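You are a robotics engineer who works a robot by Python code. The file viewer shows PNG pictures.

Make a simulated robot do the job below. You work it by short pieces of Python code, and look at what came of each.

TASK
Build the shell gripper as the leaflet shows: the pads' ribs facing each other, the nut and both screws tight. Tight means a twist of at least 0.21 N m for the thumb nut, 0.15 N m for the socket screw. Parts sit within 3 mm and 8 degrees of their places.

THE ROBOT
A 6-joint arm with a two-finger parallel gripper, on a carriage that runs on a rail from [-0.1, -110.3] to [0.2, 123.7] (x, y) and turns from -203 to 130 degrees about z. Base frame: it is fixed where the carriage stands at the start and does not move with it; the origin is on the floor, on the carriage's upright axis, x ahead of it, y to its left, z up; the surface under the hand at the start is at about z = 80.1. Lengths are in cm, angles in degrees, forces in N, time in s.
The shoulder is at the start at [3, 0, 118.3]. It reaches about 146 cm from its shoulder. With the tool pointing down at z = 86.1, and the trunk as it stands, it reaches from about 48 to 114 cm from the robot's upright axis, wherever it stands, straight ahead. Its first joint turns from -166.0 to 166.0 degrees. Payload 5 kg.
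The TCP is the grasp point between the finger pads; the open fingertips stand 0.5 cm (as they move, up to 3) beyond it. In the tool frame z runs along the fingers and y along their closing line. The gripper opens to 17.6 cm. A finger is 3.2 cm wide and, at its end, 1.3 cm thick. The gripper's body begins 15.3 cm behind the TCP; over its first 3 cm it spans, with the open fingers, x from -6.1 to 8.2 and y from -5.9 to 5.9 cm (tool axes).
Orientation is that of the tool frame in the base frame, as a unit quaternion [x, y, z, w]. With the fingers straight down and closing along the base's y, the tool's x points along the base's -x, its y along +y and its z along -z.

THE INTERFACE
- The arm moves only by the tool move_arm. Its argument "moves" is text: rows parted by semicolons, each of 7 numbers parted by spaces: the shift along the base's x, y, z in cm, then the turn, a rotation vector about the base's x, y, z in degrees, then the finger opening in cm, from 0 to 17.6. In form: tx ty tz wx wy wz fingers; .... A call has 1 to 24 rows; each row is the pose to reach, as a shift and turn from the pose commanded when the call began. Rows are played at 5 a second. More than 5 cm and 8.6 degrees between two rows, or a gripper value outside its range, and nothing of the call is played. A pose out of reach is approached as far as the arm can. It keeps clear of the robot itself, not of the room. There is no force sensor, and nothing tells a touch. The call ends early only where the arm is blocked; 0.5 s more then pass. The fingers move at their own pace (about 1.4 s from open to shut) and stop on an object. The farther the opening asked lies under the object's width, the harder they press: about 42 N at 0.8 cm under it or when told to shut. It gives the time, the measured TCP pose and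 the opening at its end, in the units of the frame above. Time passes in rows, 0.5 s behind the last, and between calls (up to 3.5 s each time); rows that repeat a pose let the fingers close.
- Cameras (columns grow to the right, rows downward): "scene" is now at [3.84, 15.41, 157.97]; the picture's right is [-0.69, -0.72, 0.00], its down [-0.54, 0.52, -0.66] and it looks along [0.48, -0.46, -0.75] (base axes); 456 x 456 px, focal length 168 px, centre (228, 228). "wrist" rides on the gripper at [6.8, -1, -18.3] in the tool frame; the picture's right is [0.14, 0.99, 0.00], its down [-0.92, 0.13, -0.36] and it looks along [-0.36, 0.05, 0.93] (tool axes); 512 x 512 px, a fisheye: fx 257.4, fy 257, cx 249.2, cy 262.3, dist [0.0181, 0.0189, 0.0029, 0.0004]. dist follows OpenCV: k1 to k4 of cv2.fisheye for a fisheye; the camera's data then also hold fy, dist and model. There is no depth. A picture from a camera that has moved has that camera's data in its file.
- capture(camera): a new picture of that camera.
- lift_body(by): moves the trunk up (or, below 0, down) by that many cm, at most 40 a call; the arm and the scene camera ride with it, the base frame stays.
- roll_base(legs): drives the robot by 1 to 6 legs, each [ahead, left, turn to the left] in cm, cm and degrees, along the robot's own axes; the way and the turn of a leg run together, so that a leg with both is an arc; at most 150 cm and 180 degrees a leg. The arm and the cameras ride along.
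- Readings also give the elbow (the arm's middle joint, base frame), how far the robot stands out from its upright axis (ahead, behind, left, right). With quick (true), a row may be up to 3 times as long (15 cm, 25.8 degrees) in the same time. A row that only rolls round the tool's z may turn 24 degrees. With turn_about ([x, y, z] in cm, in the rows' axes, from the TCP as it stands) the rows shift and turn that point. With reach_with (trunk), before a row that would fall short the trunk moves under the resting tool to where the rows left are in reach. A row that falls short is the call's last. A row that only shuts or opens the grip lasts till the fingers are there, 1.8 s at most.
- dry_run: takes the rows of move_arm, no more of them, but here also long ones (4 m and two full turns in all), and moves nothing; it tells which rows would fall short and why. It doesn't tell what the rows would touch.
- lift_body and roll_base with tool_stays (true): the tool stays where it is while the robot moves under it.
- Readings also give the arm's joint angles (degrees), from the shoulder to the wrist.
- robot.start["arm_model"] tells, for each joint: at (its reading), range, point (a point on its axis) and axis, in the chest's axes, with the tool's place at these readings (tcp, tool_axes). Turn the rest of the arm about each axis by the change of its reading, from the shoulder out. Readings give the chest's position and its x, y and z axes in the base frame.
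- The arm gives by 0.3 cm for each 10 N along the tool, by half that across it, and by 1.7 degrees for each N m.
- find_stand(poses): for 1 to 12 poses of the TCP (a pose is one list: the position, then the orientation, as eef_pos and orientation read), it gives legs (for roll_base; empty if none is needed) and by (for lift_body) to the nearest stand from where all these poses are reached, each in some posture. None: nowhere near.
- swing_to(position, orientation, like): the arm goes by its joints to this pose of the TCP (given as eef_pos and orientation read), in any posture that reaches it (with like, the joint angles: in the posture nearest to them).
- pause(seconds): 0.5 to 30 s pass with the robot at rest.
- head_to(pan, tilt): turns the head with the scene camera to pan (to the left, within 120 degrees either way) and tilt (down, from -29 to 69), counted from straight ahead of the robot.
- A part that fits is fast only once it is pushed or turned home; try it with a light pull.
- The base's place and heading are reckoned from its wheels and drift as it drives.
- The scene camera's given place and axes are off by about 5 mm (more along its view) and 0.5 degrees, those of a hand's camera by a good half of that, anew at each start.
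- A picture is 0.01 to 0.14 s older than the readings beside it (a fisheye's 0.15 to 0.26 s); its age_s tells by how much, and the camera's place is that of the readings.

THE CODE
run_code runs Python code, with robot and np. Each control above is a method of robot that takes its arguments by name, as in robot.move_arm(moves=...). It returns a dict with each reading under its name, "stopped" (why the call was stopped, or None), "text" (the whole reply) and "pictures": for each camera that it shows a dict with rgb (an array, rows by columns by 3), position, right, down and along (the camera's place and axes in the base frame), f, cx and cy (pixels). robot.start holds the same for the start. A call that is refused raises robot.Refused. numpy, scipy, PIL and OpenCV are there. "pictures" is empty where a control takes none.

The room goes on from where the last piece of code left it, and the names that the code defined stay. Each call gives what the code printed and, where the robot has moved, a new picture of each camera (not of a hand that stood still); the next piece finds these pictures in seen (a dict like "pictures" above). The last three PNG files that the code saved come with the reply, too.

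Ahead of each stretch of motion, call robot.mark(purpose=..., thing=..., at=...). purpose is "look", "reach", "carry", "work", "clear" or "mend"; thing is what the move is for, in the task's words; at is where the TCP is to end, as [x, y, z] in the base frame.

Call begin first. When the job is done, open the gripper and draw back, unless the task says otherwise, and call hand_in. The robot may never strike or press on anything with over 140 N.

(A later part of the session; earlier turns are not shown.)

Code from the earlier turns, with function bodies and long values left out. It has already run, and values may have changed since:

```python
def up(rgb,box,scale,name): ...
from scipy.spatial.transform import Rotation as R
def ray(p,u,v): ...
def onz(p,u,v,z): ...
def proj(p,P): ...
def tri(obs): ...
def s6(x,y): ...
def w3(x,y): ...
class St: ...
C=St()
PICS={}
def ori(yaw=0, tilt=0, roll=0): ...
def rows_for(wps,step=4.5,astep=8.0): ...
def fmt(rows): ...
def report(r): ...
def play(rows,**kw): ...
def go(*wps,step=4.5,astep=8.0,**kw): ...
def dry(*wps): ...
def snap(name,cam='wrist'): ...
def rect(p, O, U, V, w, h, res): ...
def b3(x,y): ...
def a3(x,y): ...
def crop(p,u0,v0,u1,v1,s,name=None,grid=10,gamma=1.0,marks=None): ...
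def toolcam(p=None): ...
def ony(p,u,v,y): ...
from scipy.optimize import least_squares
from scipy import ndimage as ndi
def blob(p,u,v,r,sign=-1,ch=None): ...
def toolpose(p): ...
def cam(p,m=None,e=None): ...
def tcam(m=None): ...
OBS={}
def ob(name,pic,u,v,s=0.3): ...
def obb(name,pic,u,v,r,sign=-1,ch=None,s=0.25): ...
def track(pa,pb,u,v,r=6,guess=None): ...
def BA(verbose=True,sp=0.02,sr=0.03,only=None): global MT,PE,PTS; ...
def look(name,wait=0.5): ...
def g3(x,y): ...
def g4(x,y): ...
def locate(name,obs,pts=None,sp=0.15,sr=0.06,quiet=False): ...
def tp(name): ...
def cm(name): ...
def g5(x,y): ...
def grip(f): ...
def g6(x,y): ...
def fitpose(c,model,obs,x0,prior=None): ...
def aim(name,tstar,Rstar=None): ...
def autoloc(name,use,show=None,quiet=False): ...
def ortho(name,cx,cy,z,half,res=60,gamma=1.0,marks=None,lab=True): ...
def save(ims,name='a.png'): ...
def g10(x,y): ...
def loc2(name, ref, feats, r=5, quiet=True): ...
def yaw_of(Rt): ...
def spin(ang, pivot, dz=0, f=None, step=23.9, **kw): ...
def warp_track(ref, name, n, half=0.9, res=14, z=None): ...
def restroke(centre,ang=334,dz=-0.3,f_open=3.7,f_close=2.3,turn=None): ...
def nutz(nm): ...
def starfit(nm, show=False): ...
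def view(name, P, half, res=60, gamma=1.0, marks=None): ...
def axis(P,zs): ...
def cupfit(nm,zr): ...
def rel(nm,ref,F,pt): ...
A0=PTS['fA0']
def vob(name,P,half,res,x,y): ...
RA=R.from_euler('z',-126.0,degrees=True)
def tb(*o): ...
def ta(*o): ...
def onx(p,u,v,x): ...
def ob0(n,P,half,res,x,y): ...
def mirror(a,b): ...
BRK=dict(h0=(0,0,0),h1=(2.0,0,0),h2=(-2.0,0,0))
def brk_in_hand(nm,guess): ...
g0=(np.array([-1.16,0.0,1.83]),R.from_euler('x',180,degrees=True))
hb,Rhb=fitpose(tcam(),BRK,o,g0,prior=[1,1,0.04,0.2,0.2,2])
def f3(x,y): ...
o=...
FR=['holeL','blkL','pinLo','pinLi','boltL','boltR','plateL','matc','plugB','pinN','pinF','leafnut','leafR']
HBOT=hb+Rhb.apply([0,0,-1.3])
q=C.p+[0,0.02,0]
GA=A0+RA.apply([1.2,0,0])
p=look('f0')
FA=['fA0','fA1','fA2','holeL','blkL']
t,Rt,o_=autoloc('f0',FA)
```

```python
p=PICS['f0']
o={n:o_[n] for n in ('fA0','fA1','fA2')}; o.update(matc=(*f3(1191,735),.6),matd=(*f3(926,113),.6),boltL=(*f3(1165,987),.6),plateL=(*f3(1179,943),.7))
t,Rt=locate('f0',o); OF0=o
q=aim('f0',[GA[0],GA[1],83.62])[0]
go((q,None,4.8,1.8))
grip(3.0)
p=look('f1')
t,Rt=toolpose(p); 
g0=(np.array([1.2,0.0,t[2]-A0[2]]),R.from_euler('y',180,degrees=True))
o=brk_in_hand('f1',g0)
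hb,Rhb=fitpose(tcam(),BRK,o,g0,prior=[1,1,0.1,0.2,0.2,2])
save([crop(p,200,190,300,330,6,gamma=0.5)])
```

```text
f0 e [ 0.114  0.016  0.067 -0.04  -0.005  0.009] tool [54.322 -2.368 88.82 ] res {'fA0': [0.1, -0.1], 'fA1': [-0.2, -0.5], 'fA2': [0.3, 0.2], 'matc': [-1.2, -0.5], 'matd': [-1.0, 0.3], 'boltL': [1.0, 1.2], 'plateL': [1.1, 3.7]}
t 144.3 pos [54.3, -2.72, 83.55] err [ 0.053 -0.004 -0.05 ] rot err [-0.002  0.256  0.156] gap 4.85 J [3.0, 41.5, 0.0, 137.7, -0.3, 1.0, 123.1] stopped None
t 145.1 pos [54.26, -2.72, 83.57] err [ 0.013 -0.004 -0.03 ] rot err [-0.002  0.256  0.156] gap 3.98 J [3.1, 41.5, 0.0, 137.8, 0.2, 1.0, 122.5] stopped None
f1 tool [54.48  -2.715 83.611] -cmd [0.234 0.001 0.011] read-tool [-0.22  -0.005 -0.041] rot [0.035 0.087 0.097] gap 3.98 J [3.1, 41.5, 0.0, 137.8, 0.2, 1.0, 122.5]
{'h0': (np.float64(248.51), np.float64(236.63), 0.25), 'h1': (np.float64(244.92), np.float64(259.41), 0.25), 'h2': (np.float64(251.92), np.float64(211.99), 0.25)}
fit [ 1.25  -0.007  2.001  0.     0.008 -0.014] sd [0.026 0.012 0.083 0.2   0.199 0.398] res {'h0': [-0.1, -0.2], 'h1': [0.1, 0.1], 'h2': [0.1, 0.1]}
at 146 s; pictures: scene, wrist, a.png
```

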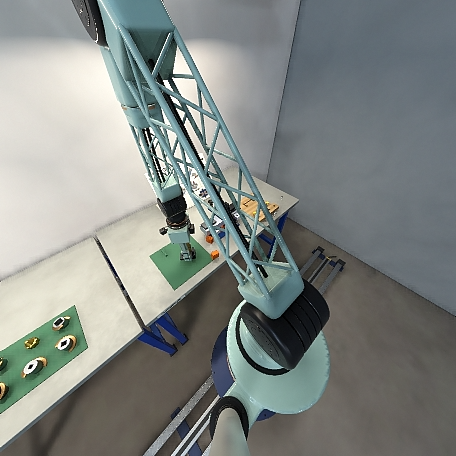

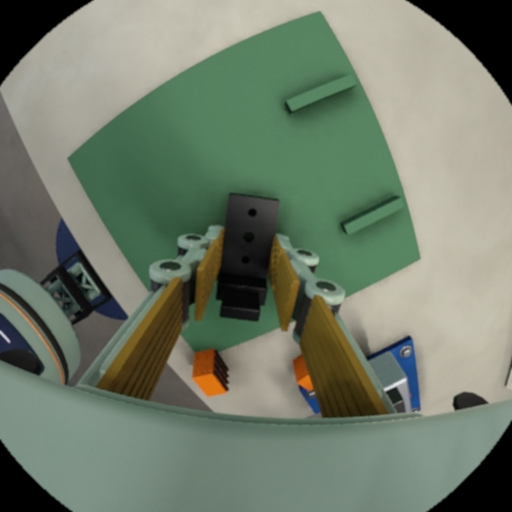

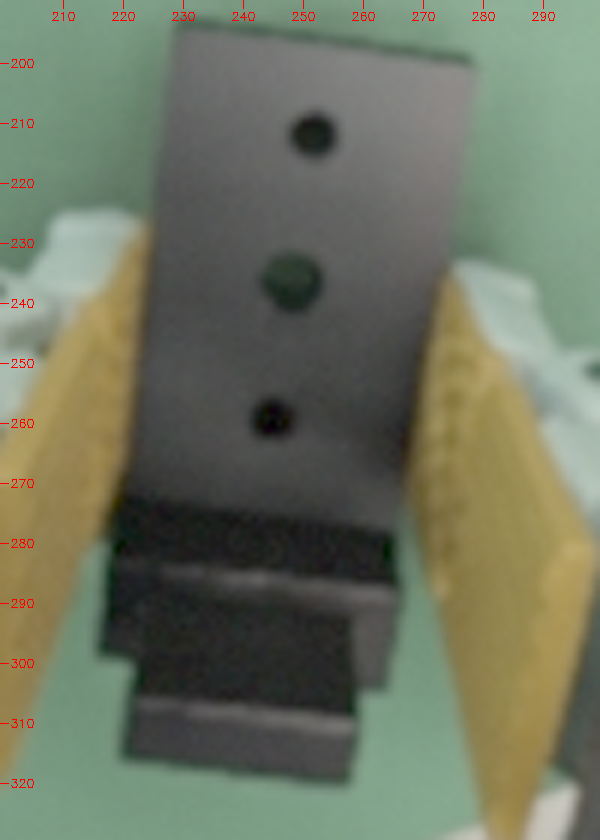

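```python
robot.mark(purpose='carry',thing='black finger',at=[58.94,-22.35,93.3])
Rs=R.from_euler('z',-90.2,degrees=True)*Rhb.inv(); print(yaw_of(Rs))
HL=np.array([58.94,-21.12,89.91])
HBOT=hb+Rhb.apply([0,0,-1.4])
ts=HL+[0,0,1.6]-Rs.apply(HBOT)
go((C.p+[0,0,4.4],ori(-122)),([55,-6,94],ori(-110)),([57.5,-16,96.6],ori(-95)),(ts+[0,0.3,1.3],Rs),(ts,))
p=look('f2')
crop(p,0,0,512,420,3,'a.png',grid=20,marks=[proj(cam(p),PTS[n]) for n in ('blkL','blkR','boltR','boltL','plateL','plateR','matc','wh4','wh3','wh2','keyD','pinN','pinF','board')])
```

```text
-90.21406962206626
t 147.9 pos [58.86, -22.39, 94.82] err [-0.082 -0.02  -0.092] rot err [ 0.25  -0.244  0.052] gap 3.98 J [22.0, 32.9, 0.0, 126.0, 0.7, 21.0, 67.6] stopped None
f2 tool [ 58.902 -22.347  94.764] -cmd [-0.041  0.023 -0.147] read-tool [-0.052 -0.023  0.036] rot [ 0.254 -0.186 -0.104] gap 3.98 J [22.0, 32.9, 0.0, 126.0, 0.7, 21.1, 67.7]
at 148 s; pictures: scene, wrist, a.png
```

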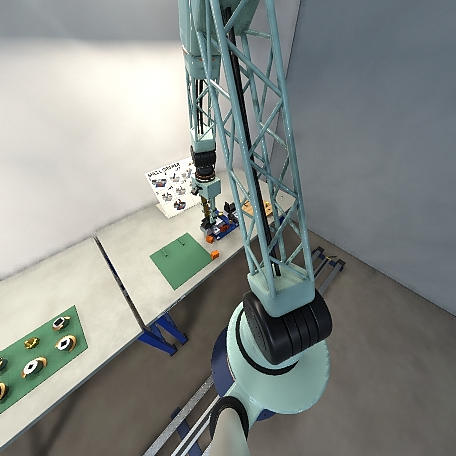

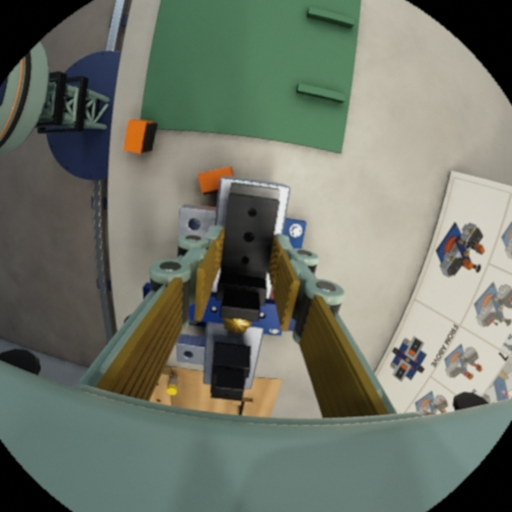

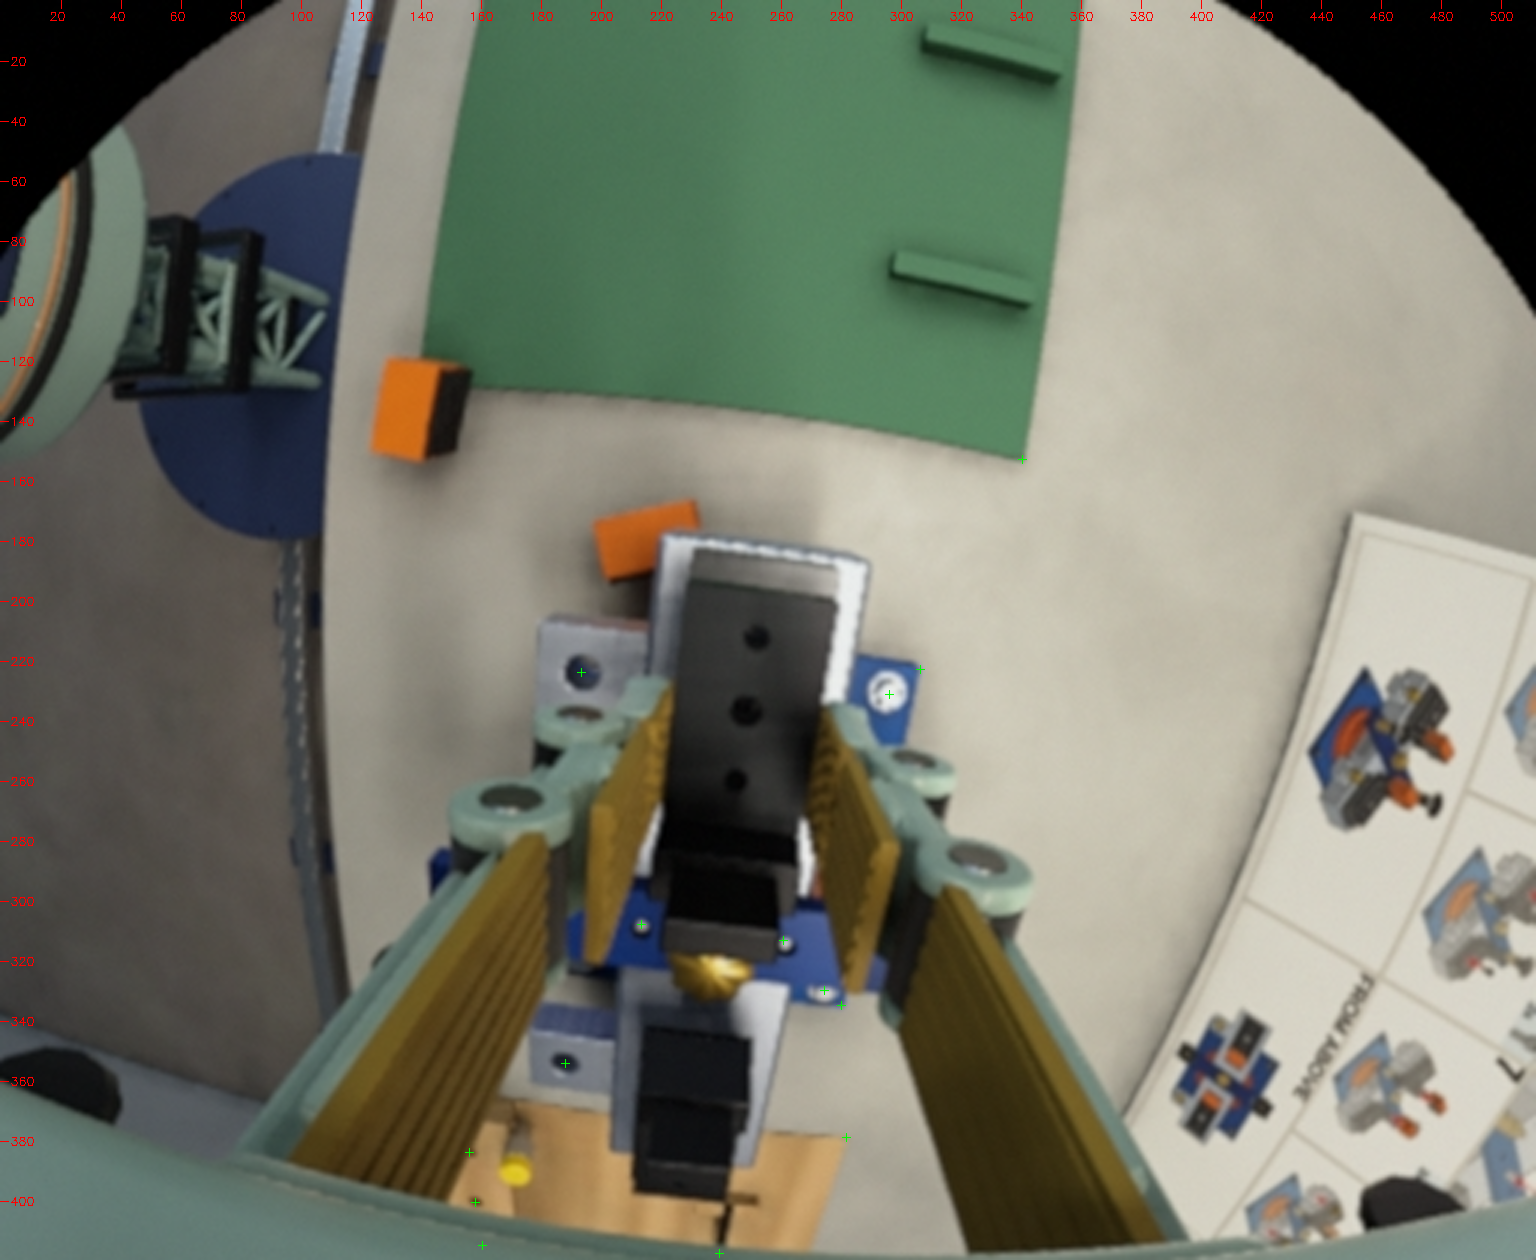

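```python
def addall(nm,o):
    for n,v in o.items(): OBS.setdefault(n,{})[nm]=tuple(v)
p=PICS['e3']
addall('e3',dict(holeL=(*blob(p,*f3(827,159),7),.25),blkL=(*blob(p,*f3(642,186),8.5),.4),pinLo=(*f3(840,88),.5),pinLi=(*f3(820,212),.5),
       boltL=(*f3(953,312),.5),boltR=(*f3(889,676),.5),plateL=(*f3(986,293),.7),plateR=(*f3(912,705),.7),matc=(*f3(1075,122),.7),plugB=(*f3(528,1146),.6),
       bhN=(*f3(692,448),.5),bhF=(*f3(869,474),.5),leafL=(*f3(1400,213),.7),leafR=(*f3(1196,967),.7),p1a=(*f3(427,66),.7),p2a=(*f3(651,115),.7),slLa=(*f3(771,37),.7),slLb=(*f3(918,60),.7)))
addall('f0',OF0); addall('f0',dict(mate=(*f3(288,478),.6),p1a=(*f3(643,1099),.7),p1b=(*f3(692,1090),.7),p1d=(*f3(603,1044),.7),leafL=(*f3(1484,520),.7)))
p=PICS['f2']
addall('f2',dict(blkL=(*blob(p,*f3(583,672),8),.4),blkR=(*blob(p,*f3(565,1063),6),.4),boltL=(*f3(887,691),.5),plateL=(*f3(920,661),.7),matc=(*f3(1025,461),.6),bhN=(*f3(641,927),.5),bhF=(*f3(786,944),.5),
       leafL=(*f3(1353,512),.7),board=(*f3(845,1137),.7),plugA=(*f3(515,1172),.6),p1a=(*f3(370,452),.7),p1d=(*f3(386,358),.7),p2a=(*f3(593,521),.7),p2d=(*f3(697,500),.7),p2b=(*f3(608,581),.7),slLa=(*f3(693,547),.7),slLb=(*f3(839,566),.7)))
t,Rt,o_=autoloc('e0',['fB0','fB1','fB2','holeL','fA0','fA2'],quiet=True); addall('e0',o_)
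addall('e0',dict(matc=(*f3(1356,646),.6),pinLo=(*f3(1253,863),.5),pinLi=(*f3(1184,989),.5),p1a=(*f3(710,483),.6),p1b=(*f3(783,517),.6),p1c=(*f3(841,401),.6),p1d=(*f3(769,364),.6),p2a=(*f3(987,646),.6),p2b=(*f3(986,721),.7),p2d=(*f3(1098,647),.6),slLa=(*f3(1206,753),.7),slLb=(*f3(1320,801),.7)))
t,Rt,o_=autoloc('d2',['holeL','blkL','blkR','fA0','fA2','wh4','wh3','wh2'],quiet=True); addall('d2',o_)
addall('d2',dict(matc=(*f3(1183,364),.6),bhN=(*f3(894,714),.5),bhF=(*f3(1022,739),.5),leafL=(*f3(1437,438),.7),leafR=(*f3(1203,1047),.7),p1a=(*f3(626,272),.7),p1b=(*f3(680,291),.7),p1c=(*f3(709,206),.7),p1d=(*f3(654,190),.7),p2a=(*f3(838,357),.7),p2b=(*f3(845,412),.7),p2d=(*f3(929,350),.7),plugA=(*f3(660,1043),.6)))
t,Rt,o_=autoloc('d0',['holeR','blkR','wh3','wh2','fB2','fB0'],quiet=True); addall('d0',o_); addall('d0',dict(board=(*g10(1338,654),.7),scrA=(*g10(713,929),.6),pinRi=(*g10(1454,369),.5),pinRo=(*g10(1420,521),.5),plugB=(*g10(926,1004),.7)))
import time; t0=time.time()
BA(sp=0.10,sr=0.05,only=['hole','pin','blk','bolt','plate','mat','bh','p1','p2','sl','leaf','plug','scr','fA0','fB0','board']); print(time.time()-t0)
t,Rt=tp('f2'); print(t-C.p)
hb2,Rhb2=fitpose(tcam(),BRK,brk_in_hand('f2',g0),(hb,Rhb),prior=[1,1,0.04,0.2,0.2,2])
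for k,v in BRK.items(): print(k,t+Rt.apply(hb2+Rhb2.apply(np.array(v)+[0,0,-1.4])))
```

```text
holeR [ 58.929 -39.542  89.942] {'c0': [-0.1, -0.1], 'd0': [-0.2, 0.2], 'n4': [0.0, 0.0], 'n6': [-0.0, 0.1], 'w0': [-0.1, 0.1], 'w1': [0.0, -0.1], 'w12': [-0.1, 0.1], 'w6': [0.0, 0.1], 'w9': [0.1, 0.0]}
holeL [ 58.948 -21.14   89.929] {'d2': [-0.1, -0.1], 'e0': [0.1, -0.1], 'e3': [0.0, -0.1], 'n4': [-0.1, -0.1], 'n6': [0.2, -0.3], 'w1': [-0.1, 0.1], 'w3': [-0.0, -0.1], 'w4': [0.1, -0.1], 'w5': [0.0, -0.1], 'w6': [0.1, 0.0], 'w9': [0.0, 0.0]}
blkR [ 53.432 -38.836  87.836] {'c0': [0.1, 0.1], 'd0': [-0.1, -0.0], 'd2': [-0.1, -0.1], 'f2': [0.1, 0.1], 'w0': [0.1, 0.1], 'w1': [-0.1, -0.0], 'w10': [-0.1, 0.0], 'w12': [0.1, 0.3], 'w6': [0.0, 0.1], 'w9': [0.1, 0.0]}
blkL [ 53.433 -21.857  87.874] {'d2': [-0.1, -0.0], 'e3': [0.0, 0.1], 'f2': [0.2, -0.1], 'w0': [0.0, 0.1], 'w1': [-0.2, -0.3], 'w3': [0.2, -0.5], 'w4': [-0.3, 0.1], 'w6': [0.1, 0.0], 'w9': [-0.0, 0.1]}
pinN [ 56.354 -30.337  89.236] {'w1': [0.1, 0.0], 'w3': [0.0, -0.2], 'w4': [-0.1, -0.0]}
pinF [ 61.486 -30.359  89.116] {'w1': [0.2, 0.1], 'w3': [0.2, -0.3], 'w4': [-0.3, -0.0]}
leafR [ 86.783 -51.512  80.338] {'d2': [-0.0, 1.1], 'e3': [-0.1, 0.0], 'w0': [0.1, -0.1], 'w2b': [0.5, -0.0]}
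leafnut [ 88.983 -40.616  84.336] {'w0': [-0.1, 0.2], 'w1': [0.7, -0.3], 'w2b': [-0.3, 0.1]}
boltR [ 65.119 -38.071  81.106] {'c0': [0.3, 0.1], 'e3': [0.4, 0.1], 'w1': [0.5, -0.1], 'w12': [-0.1, -0.1], 'w3': [-0.1, 0.1], 'w4': [0.2, -0.2]}
boltL [ 65.123 -22.634  81.059] {'e3': [0.1, 0.5], 'f0': [0.2, 0.0], 'f2': [0.2, 0.2], 'w1': [-0.2, -0.4], 'w12': [0.6, 0.0], 'w3': [0.5, 0.1], 'w4': [-0.1, 0.5], 'w5': [0.2, -0.2]}
plateR [ 66.346 -39.417  80.464] {'c0': [-0.4, -0.0], 'e3': [-1.0, 0.6], 'w1': [0.1, -0.3], 'w12': [0.0, -0.1], 'w3': [0.0, 0.4], 'w4': [-0.3, 0.2]}
plateL [ 66.378 -21.332  80.392] {'e3': [-1.1, 0.6], 'f0': [-0.2, 1.1], 'f2': [-0.5, 0.8], 'w1': [0.3, -0.6], 'w12': [0.2, -0.1], 'w3': [0.4, 0.4], 'w4': [-0.0, 1.0], 'w5': [-0.6, 0.5]}
board [ 68.868 -49.931  79.833] {'c0': [-0.2, 0.6], 'd0': [0.3, 0.1], 'f2': [0.4, -0.3], 'w0': [-0.2, -0.1], 'w1': [0.2, 0.2], 'w3': [-0.1, 0.2], 'w4': [-0.0, -0.1], 'w6': [0.1, 0.1]}
matc [ 69.418 -11.847  80.115] {'d2': [-0.2, 0.0], 'e0': [-0.4, 0.2], 'e3': [-0.4, -0.5], 'f0': [-0.1, -0.1], 'f2': [-0.6, 0.1], 'w1': [-0.1, 0.3], 'w12': [-0.7, 0.2], 'w3': [-0.3, 0.4], 'w6': [-0.2, 0.4]}
matd [69.397 13.124 80.162] {'f0': [-0.2, 0.1], 'w0': [-0.1, 0.1], 'w1': [-0.1, 0.3], 'w3': [0.0, 0.1]}
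pinLi [ 58.933 -23.153  90.787] {'e0': [-0.1, -0.1], 'e3': [0.1, -0.3], 'w1': [-0.1, 0.1], 'w3': [0.0, 0.0], 'w4': [0.0, -0.0], 'w6': [-0.1, 0.1]}
pinLo [ 58.944 -19.145  90.782] {'e0': [0.1, -0.0], 'e3': [-0.1, 0.0], 'w1': [-0.0, 0.0], 'w12': [0.2, 0.0], 'w3': [-0.1, -0.1], 'w4': [0.0, 0.1], 'w6': [0.1, -0.0]}
pinRi [ 58.926 -37.553  90.771] {'c0': [-0.1, -0.5], 'd0': [-0.2, -0.0], 'w1': [-0.1, 0.1], 'w12': [-0.1, -0.0], 'w3': [-0.4, -0.8], 'w6': [0.1, -0.2]}
pinRo [ 58.921 -41.54   90.788] {'c0': [-0.2, -0.2], 'd0': [-0.0, 0.3], 'w1': [-0.1, -0.0], 'w12': [-0.1, -0.1], 'w6': [0.3, -0.4]}
fA0 [54.991 -1.645 81.662] {'d2': [0.0, -0.0], 'e0': [0.0, -0.1], 'f0': [0.1, 0.0], 'n4': [-0.1, 0.1], 'n6': [-0.0, 0.1], 'w0': [-0.0, 0.3], 'w12': [0.2, 0.1], 'w3': [-0.2, -0.1], 'w4': [0.1, -0.0], 'w5': [-0.1, 0.0]}
fB0 [ 46.065 -22.807  81.24 ] {'d0': [0.1, -0.2], 'e0': [-0.0, 0.0], 'w0': [0.0, -0.0], 'w10': [-0.0, -0.0], 'w11': [-0.0, -0.1], 'w12': [0.2, -0.1], 'w3': [-0.0, 0.1], 'w4': [0.1, 0.3], 'w6': [-0.1, 0.0]}
plugA [ 49.834 -51.394  84.481] {'d2': [-0.0, -0.0], 'f2': [-0.0, 0.7], 'w0': [0.0, 0.2], 'w10': [0.0, -0.1], 'w12': [0.0, -0.1], 'w9': [0.2, -0.1]}
plugB [ 50.753 -65.695  84.019] {'d0': [0.2, 1.2], 'e3': [0.2, 0.6], 'w0': [0.2, 0.0], 'w10': [0.7, -0.4], 'w12': [-0.1, -0.1]}
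scrA [ 41.387 -62.412  82.634] {'c0': [0.2, -0.0], 'd0': [0.0, 0.5], 'n6': [-0.1, -0.6], 'w0': [0.4, -0.4], 'w10': [0.2, 0.1], 'w9': [-0.4, -0.5]}
scrAb [ 41.382 -62.431  79.883] {'w10': [-0.1, 0.0], 'w9': [0.2, -0.0]}
boardb [ 68.944 -70.903  80.003] {'c0': [-0.1, 0.1], 'w10': [-0.2, -0.0], 'w9': [0.4, 0.4]}
scrB [ 48.518 -80.71   82.641] {'c0': [-0.3, -0.4], 'n6': [0.4, 0.3], 'w0': [-0.3, -0.0]}
bhN [ 56.355 -30.368  89.393] {'d2': [-0.4, 0.2], 'e3': [0.3, -0.2], 'f2': [-0.0, 0.1]}
bhF [ 61.574 -30.362  89.369] {'d2': [-0.2, 0.0], 'e3': [0.0, -0.1], 'f2': [0.1, 0.1]}
leafL [87.499 -9.402 80.349] {'d2': [0.0, 0.1], 'e3': [-0.1, 0.2], 'f0': [0.1, 0.1], 'f2': [-0.0, -0.5]}
p1a [ 43.027 -14.804  83.314] {'d2': [-0.2, 0.2], 'e0': [0.3, 0.5], 'e3': [-0.4, -0.1], 'f0': [-0.7, -0.2], 'f2': [0.2, -0.4]}
p2a [ 52.408 -17.023  83.25 ] {'d2': [0.5, 0.2], 'e0': [0.0, -0.1], 'e3': [-0.1, 0.1], 'f2': [-0.4, -0.1]}
slLa [ 56.75  -17.093  89.717] {'e0': [-0.1, 0.5], 'e3': [-0.1, 0.1], 'f2': [0.1, -0.7]}
slLb [ 61.082 -17.121  89.901] {'e0': [0.0, -0.1], 'e3': [-0.2, -0.1], 'f2': [0.2, 0.2]}
p1b [ 45.3   -15.202  83.356] {'d2': [-0.9, -1.2], 'e0': [0.1, 0.5], 'f0': [0.3, -0.5]}
p1d [ 43.683 -11.12   83.999] {'d2': [0.2, -0.5], 'e0': [-0.2, 0.6], 'f0': [-0.2, -0.1], 'f2': [0.0, -0.4]}
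p2d [ 56.182 -15.842  82.939] {'d2': [0.5, 0.9], 'e0': [0.2, -0.5], 'f2': [-0.7, 0.2]}
p2b [ 53.206 -19.29   83.271] {'d2': [1.1, 0.2], 'e0': [-0.2, -0.3], 'f2': [-0.6, 0.1]}
p1c [ 45.926 -11.414  83.414] {'d2': [-0.2, 0.1], 'e0': [0.1, -0.1]}
MT [ 0.025  0.308  0.436  0.094 -0.289 -0.144] sd [0.021 0.018 0.109 0.028 0.033 0.069] cost 101.50894589897281 548
24.99563503265381
[-0.07   0.039 -0.056]
{'h0': (np.float64(248.09), np.float64(236.78), 0.25), 'h1': (np.float64(245.04), np.float64(259.73), 0.25), 'h2': (np.float64(251.91), np.float64(212.38), 0.25)}
fit [ 1.229 -0.013  2.004  0.     0.009 -0.143] sd [0.016 0.012 0.039 0.2   0.198 0.398] res {'h0': [0.2, -0.1], 'h1': [-0.1, 0.1], 'h2': [-0.1, -0.0]}
h0 [ 58.876 -21.088  91.456]
h1 [ 58.871 -23.088  91.447]
h2 [ 58.881 -19.088  91.465]
at 148 s; pictures: none, as the robot has not moved
```

```python
hb,Rhb=hb2,Rhb2; HBOT=hb+Rhb.apply([0,0,-1.4])
FL=['blkL','blkR','boltL','plateL','matc','bhN','bhF','leafL','leafnut','plugA','p1a','p1d','p2a','board']
q=C.p+[0.065,-0.055,0]
go((q+[0,0,-0.4],),(q+[0,0,-1.05],))
look('f3'); t=rel('f3','f2',FL,HBOT)
if t[2]-C.p[2]<0.2:
    go((q+[0,0,-1.5],),(q+[0,0,-1.85],))
    look('f4'); t=rel('f4','f2',FL,HBOT)
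    save([crop(PICS[n],200,170,300,310,6,gamma=0.5) for n in ('f3','f4')])
```

```text
t 149.1 pos [58.89, -22.44, 93.81] err [-0.117 -0.015 -0.052] rot err [ 0.25  -0.081 -0.029] gap 3.98 J [22.0, 33.9, 0.0, 126.0, 0.6, 20.2, 67.7] stopped None
f3 tool [ 59.007 -22.316  93.755] -cmd [-0.     0.109 -0.106] read-tool [-0.117 -0.124  0.065] rot [ 0.226 -0.049 -0.112] gap 3.98 J [22.0, 33.8, 0.0, 126.0, 0.6, 20.1, 67.7]
f3 part [ 58.994 -21.159  90.366] true-cmd [-0.017  0.026 -0.095] rot [ 0.188 -0.178 -0.037]
t 150.2 pos [58.93, -22.5, 93.48] err [-0.077 -0.075  0.418] rot err [ 0.413 -0.082 -0.11 ] gap 3.98 J [22.0, 34.3, 0.0, 125.9, 0.9, 19.9, 67.4] stopped None
f4 tool [ 59.022 -22.392  93.349] -cmd [0.015 0.033 0.288] read-tool [-0.092 -0.108  0.131] rot [ 0.362 -0.061 -0.103] gap 3.98 J [22.0, 34.3, 0.0, 125.9, 0.9, 19.9, 67.4]
f4 part [ 58.982 -21.138  90.024] true-cmd [-0.022  0.034  0.358] rot [ 0.399 -0.046 -0.072]
at 151 s; pictures: scene, wrist, a.png
```

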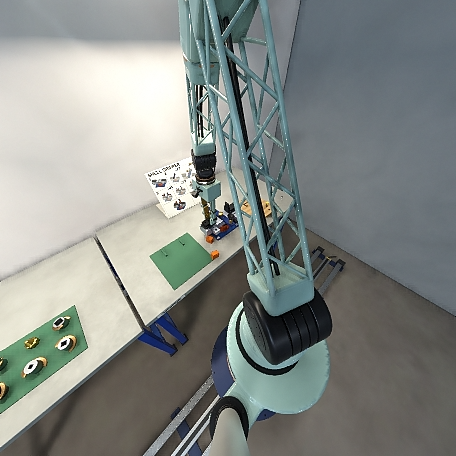

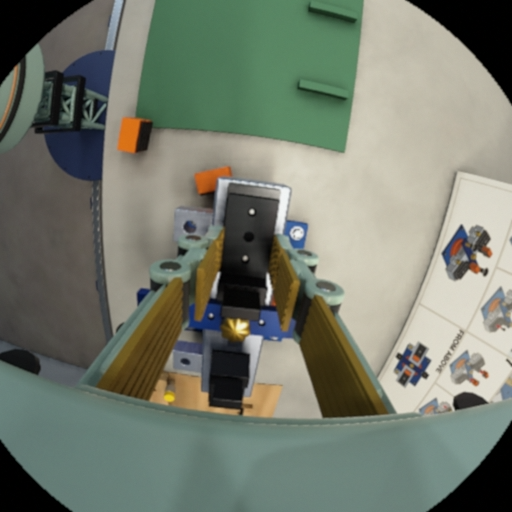

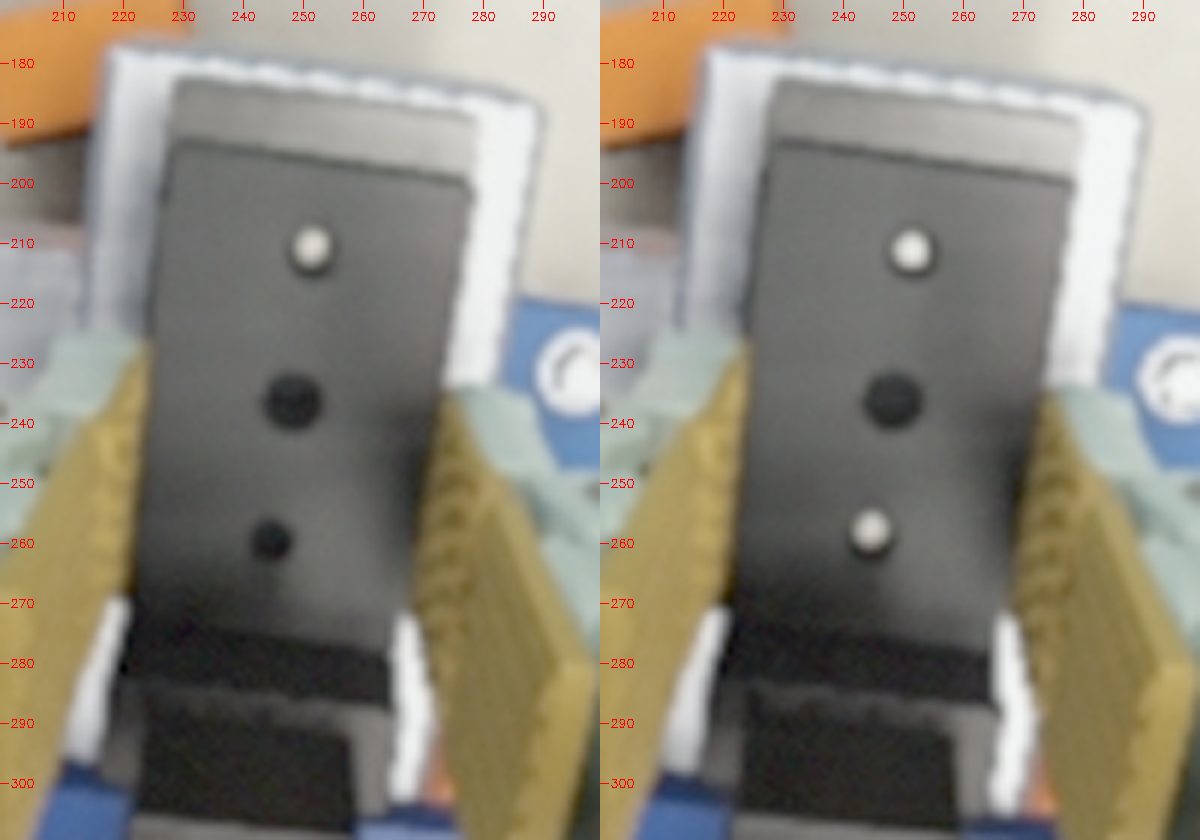

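```python
robot.mark(purpose='clear',thing='black finger',at=[58.9,-22.3,99.8])
go((C.p+[0,0,0.4],None,4.8))
SA=PTS['scrA']
robot.mark(purpose='reach',thing='socket screw',at=[SA[0],SA[1],85.1])
go(([58.9,-22.4,100],),([53,-38,100.5],ori(-62),3.6),([44,-57,96],ori(-28),2.6),([SA[0],SA[1],91.5],ori(-15)),([SA[0],SA[1],88],None,None,3.5))
p=look('g0')
FG=['wh1','wh2','wh3','wh4','blkR']
t,Rt,o_=autoloc('g0',FG); print(t-C.p)
crop(p,0,60,512,420,3,'a.png',grid=20,marks=[proj(cm('g0'),PTS[n]) for n in FG+['scrB','plugA','plugB']])
save([crop(p,215,205,285,275,12,marks=[proj(cm('g0'),SA)])],'b.png')
```

```text
t 151.6 pos [58.99, -22.48, 93.46] err [-0.017 -0.055 -0.002] rot err [-0.155 -0.162 -0.11 ] gap 4.79 J [21.8, 34.1, 0.0, 126.1, -0.1, 19.6, 68.6] stopped None
t 154.8 pos [41.24, -62.33, 88.3] err [-0.147  0.082  0.3  ] rot err [ 0.212 -0.144  0.053] gap 2.56 J [58.6, 44.1, 0.0, 109.6, 0.6, 26.4, -44.1] stopped None
g0 tool [ 41.273 -62.26   88.198] -cmd [-0.114  0.152  0.198] read-tool [ 0.027 -0.14   0.002] rot [ 0.13  -0.083 -0.087] gap 2.56 J [58.5, 44.1, 0.0, 109.8, 0.3, 26.1, -43.7]
g0 e [ 0.099  0.035  0.048 -0.061  0.01   0.026] tool [ 41.372 -62.225  88.246] res {'wh1': [-7.0, 6.1], 'wh2': [0.2, -0.2], 'wh3': [5.9, 0.0], 'wh4': [-0.0, -0.3], 'blkR': [-0.5, -0.2]}
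[-0.015  0.187  0.246]
at 155 s; pictures: scene, wrist, a.png, b.png
```

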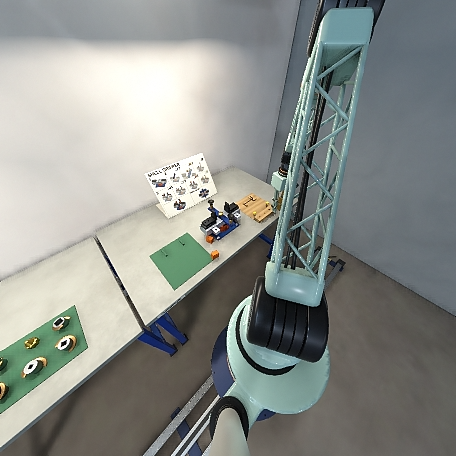

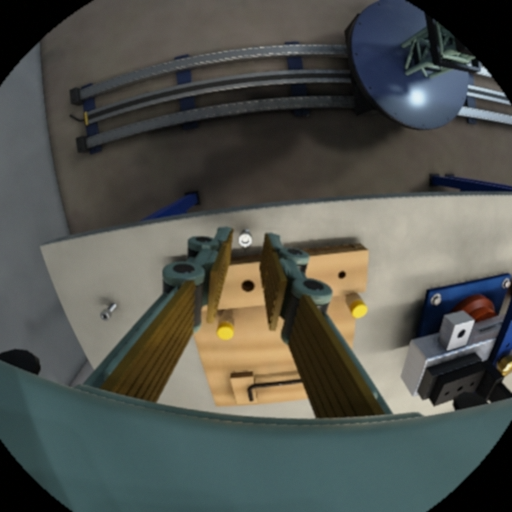

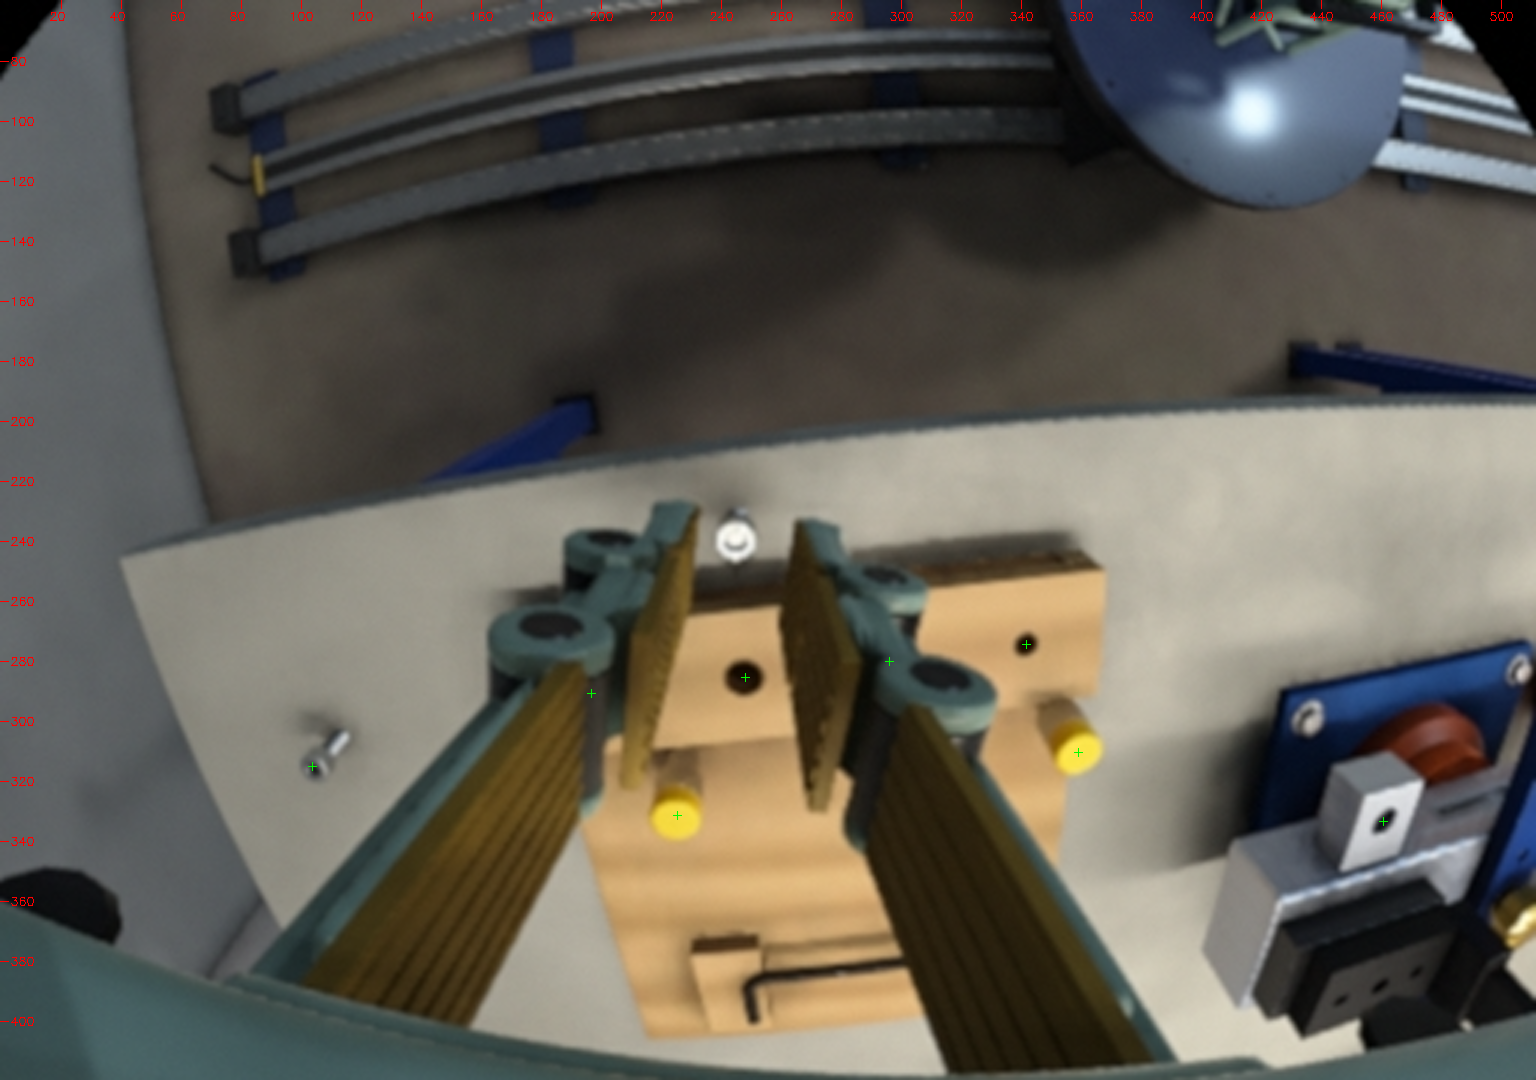

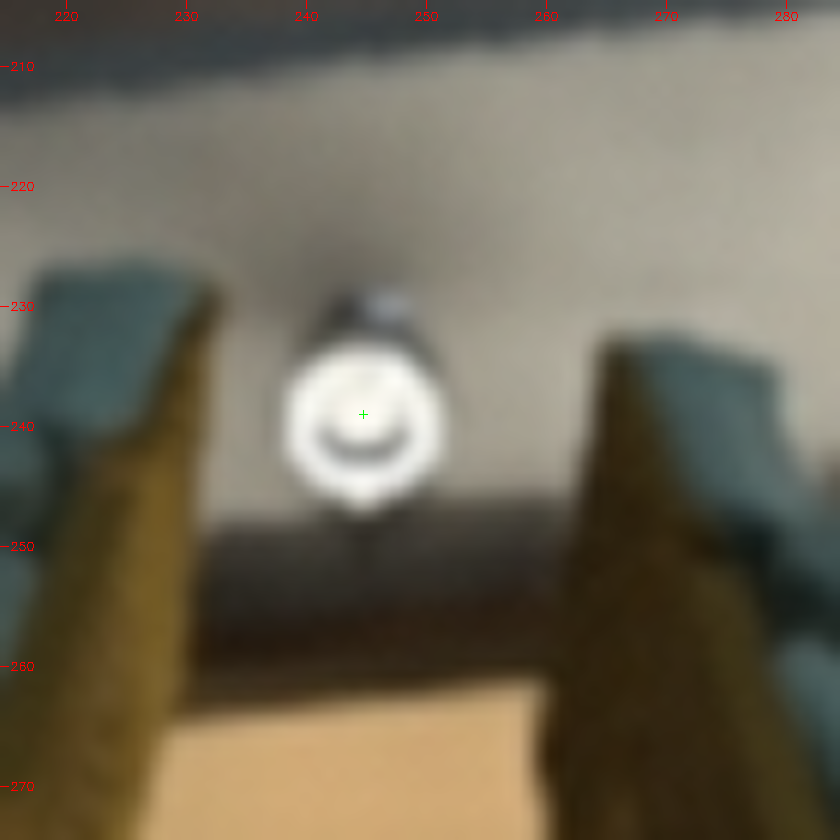

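```python
p=PICS['g0']
o={n:o_[n] for n in ('wh2','wh4','blkR')}; o.update(plugA=(*g10(1078,752),.6),plugB=(*g10(677,820),.7),scrB=(*g10(313,769),.7),keyS=(*g10(754,1022),.7),boardb=(*g10(646,1039),.8))
t,Rt=locate('g0',o)
X,e=tri([(cm('g0'),244.7,239.9),(cm('w10'),47.8,144.5),(cm('w9'),25.2,76.3),(cm('c0'),257,382.5),(cm('d0'),*g10(713,929))]); print(X,e)
SA=X
mk=lambda P:[[P[0],P[1],z] for z in (79.85,80.85,81.85,82.85)]
save([view(n,[SA[0],SA[1],81.4],2.2,80,0.8,mk(SA)) for n in ('w11','c1','d1','w10')])
print(onz(cm('g0'),238.2,239.9,SA[2]),onz(cm('g0'),251.4,239.9,SA[2]))
```

```text
g0 e [ 0.093  0.047 -0.022 -0.012 -0.004 -0.014] tool [ 41.366 -62.213  88.176] res {'wh2': [0.1, 0.2], 'wh4': [0.0, -0.1], 'blkR': [-0.2, -0.0], 'plugA': [0.3, 0.3], 'plugB': [-0.2, -1.3], 'scrB': [-0.7, -0.4], 'keyS': [0.6, 0.4], 'boardb': [0.1, 0.5]}
[ 41.406 -62.394  82.62 ] [array([ 0.1, -0.5]), array([0.3, 0.4]), array([-0.2, -0.3]), array([ 0.1, -0.2]), array([0.2, 0.4])]
[ 41.377 -63.022  82.62 ] [ 41.529 -61.782  82.62 ]
at 155 s; pictures: a.png
```

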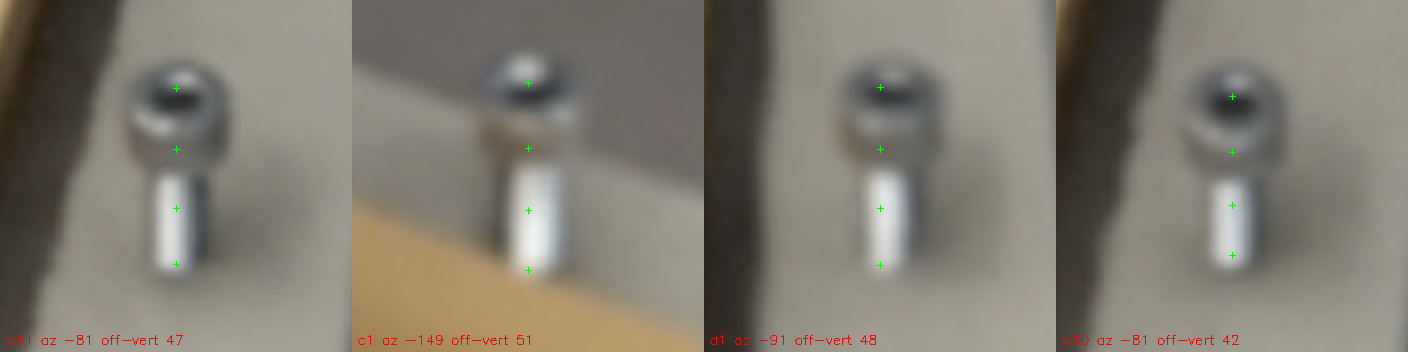

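```python
SA=onz(cm('g0'),244.7,239.9,82.78); print(SA)
q=aim('g0',[SA[0],SA[1],85.05])[0]
go((q+[0,0.04,0.05],None,2.1,1.7))
p=look('g1'); t,Rt=loc2('g1','g0',['wh4','wh2','plugA','plugB','scrB','blkR','blockc']); print(t,t-C.p,Rt.inv().apply(SA-t))
save([crop(p,215,210,285,280,10,marks=[proj(cm('g1'),SA)])])
```

```text
[ 41.405 -62.402  82.78 ]
t 156.2 pos [41.53, -62.62, 84.96] err [ 0.104 -0.059  0.036] rot err [ 0.099 -0.129 -0.174] gap 2.07 J [58.5, 46.8, 0.0, 109.5, 0.4, 23.8, -43.8] stopped None
g1 tool [ 41.479 -62.543  85.013] -cmd [0.053 0.018 0.089] read-tool [ 0.041 -0.077 -0.023] rot [-0.012 -0.105 -0.152] gap 2.07 J [58.5, 46.7, 0.0, 109.5, 0.4, 23.7, -43.8]
[ 41.463 -62.484  84.936] [0.038 0.078 0.012] [0.081 0.061 2.156]
at 157 s; pictures: scene, wrist, a.png
```

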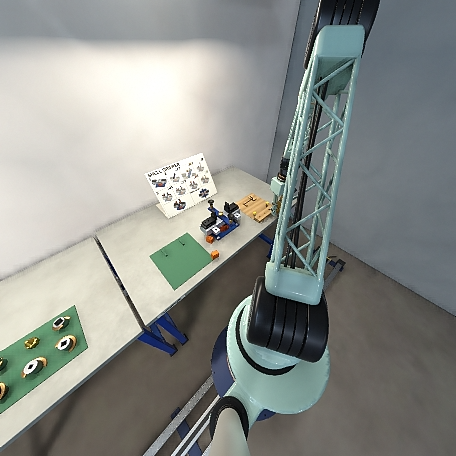

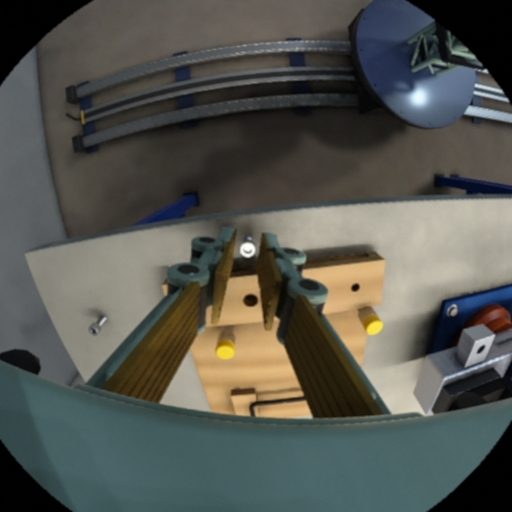

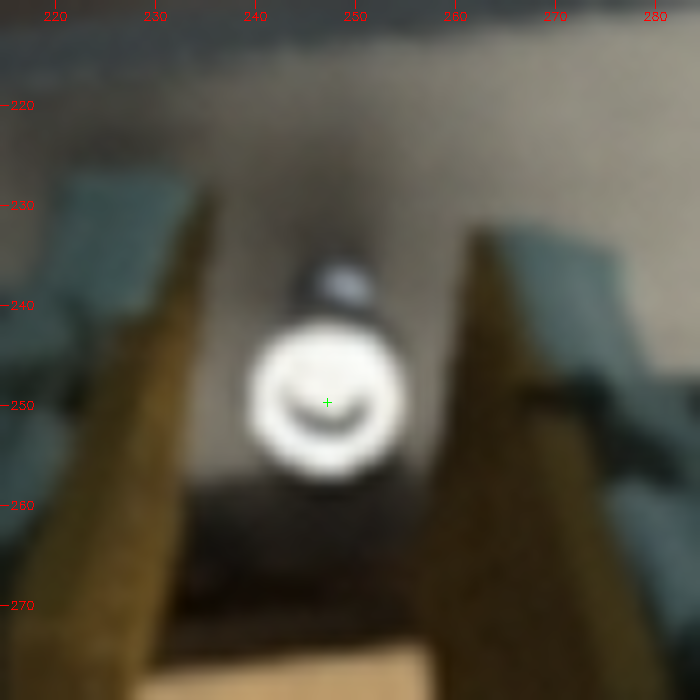

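```python
go((None,None,1.5),(None,None,0.45))
p=look('g2')
tc=tcam()
def discfit(nm,z,r0,guess=(0,0),sign=-1,angs=None,chan=None):
    # circle edge in the tool plane z
    p=PICS[nm]; c=tcam(); c['rgb']=p['rgb']; res=60; h=r0+1.0
    im=rect(c,[guess[0]-h,guess[1]-h,z],[0,1,0],[1,0,0],2*h,2*h,res).astype(float); im=im.mean(2) if chan is None else chan(im)
    pts=[]
    for a in (angs if angs is not None else np.arange(0,360,8)):
        d=np.array([np.cos(np.radians(a)),np.sin(np.radians(a))]); rr=np.arange(r0-0.25,r0+0.3,0.005)
        val=ndi.map_coordinates(im,[(h+rr*d[0])*res-.5,(h+rr*d[1])*res-.5],order=1)
        g=sign*ndi.gaussian_filter1d(val,6,order=1); k=np.argmax(g); pts.append(rr[k]*d)
    pts=np.array(pts)
    s=least_squares(lambda x:np.hypot(*(pts-x[:2]).T)-x[2],[0,0,r0],loss='soft_l1',f_scale=0.02)
    return s.x+[guess[0],guess[1],0]
print(discfit('g1',2.16,0.63),discfit('g2',2.16,0.63))
h=discfit('g2',2.16,0.63)
save([crop(PICS[n],225,220,275,270,14,marks=[proj(tc,[h[0]+0.37,h[1],2.16+2.85]),proj(tc,[h[0],h[1],2.16])]) for n in ('g1','g2')])
```

```text
t 157.7 pos [41.52, -62.61, 84.98] err [ 0.094 -0.049  0.056] rot err [ 0.099 -0.129 -0.174] gap 1.32 J [58.5, 46.7, 0.0, 109.5, 0.4, 23.7, -43.8] stopped None
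g2 tool [ 41.479 -62.532  85.013] -cmd [0.053 0.029 0.089] read-tool [ 0.041 -0.078 -0.033] rot [-0.009 -0.105 -0.148] gap 1.32 J [58.5, 46.7, 0.0, 109.5, 0.4, 23.7, -43.8]
[0.089 0.058 0.634] [ 0.077 -0.006  0.64 ]
at 158 s; pictures: scene, wrist, a.png
```

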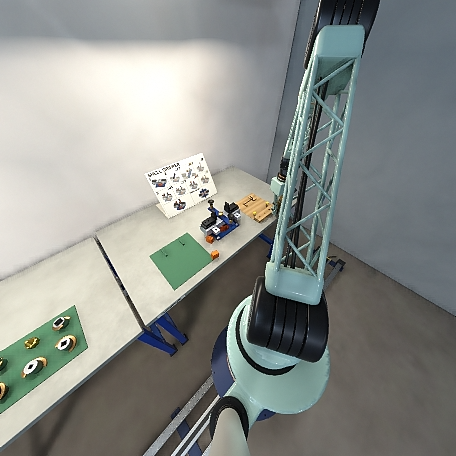

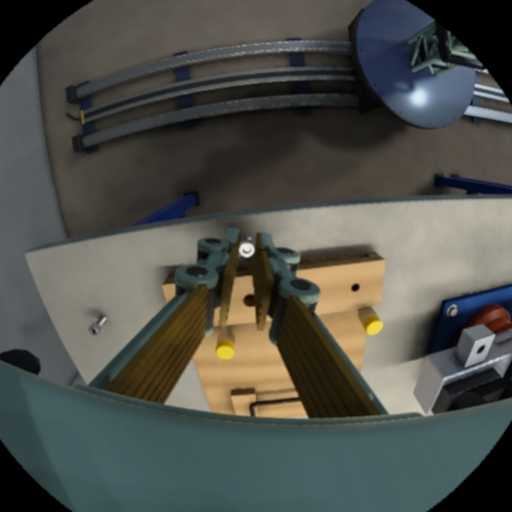

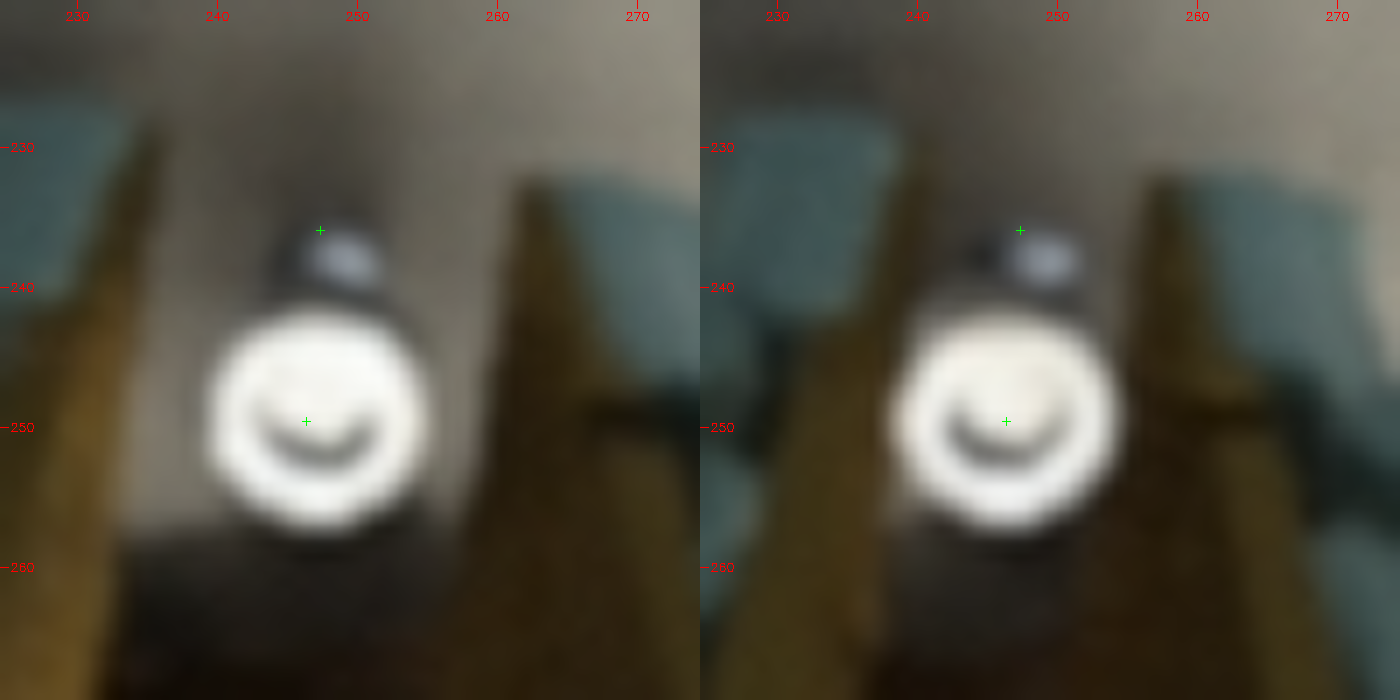

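```python
SCR=np.array([0.08,0.01,5.0])
HR=np.array([58.93,-39.545]); HL=np.array([58.945,-21.145])
robot.mark(purpose='carry',thing='socket screw',at=[58.93,-39.55,95])
Rs=ori(-46); ts=np.r_[HR,92.0]-Rs.apply(SCR)
go((C.p+[0,0,4.4],),([45,-58,96],ori(-25)),([56.5,-43,99],ori(-42)),(ts+[0,-0.2,1.2],Rs),(ts,))
p=look('g3')
crop(p,0,0,512,420,3,'a.png',grid=20,marks=[proj(cam(p),PTS[n]) for n in ('blkL','blkR','boltR','boltL','plateL','plateR','matc','wh4','wh3','wh2','keyD','bhN','bhF','board','plugA','plugB')])
```

```text
t 160.7 pos [59.06, -39.46, 96.92] err [ 0.082  0.149 -0.08 ] rot err [ 0.016 -0.256 -0.051] gap 1.32 J [35.2, 35.2, 0.0, 114.7, 0.3, 29.9, 10.5] stopped None
g3 tool [ 59.087 -39.475  96.928] -cmd [ 0.109  0.135 -0.072] read-tool [-0.027  0.005 -0.018] rot [-0.075 -0.133 -0.015] gap 1.32 J [35.2, 35.2, 0.0, 114.7, 0.1, 29.9, 10.6]
at 161 s; pictures: scene, wrist, a.png
```

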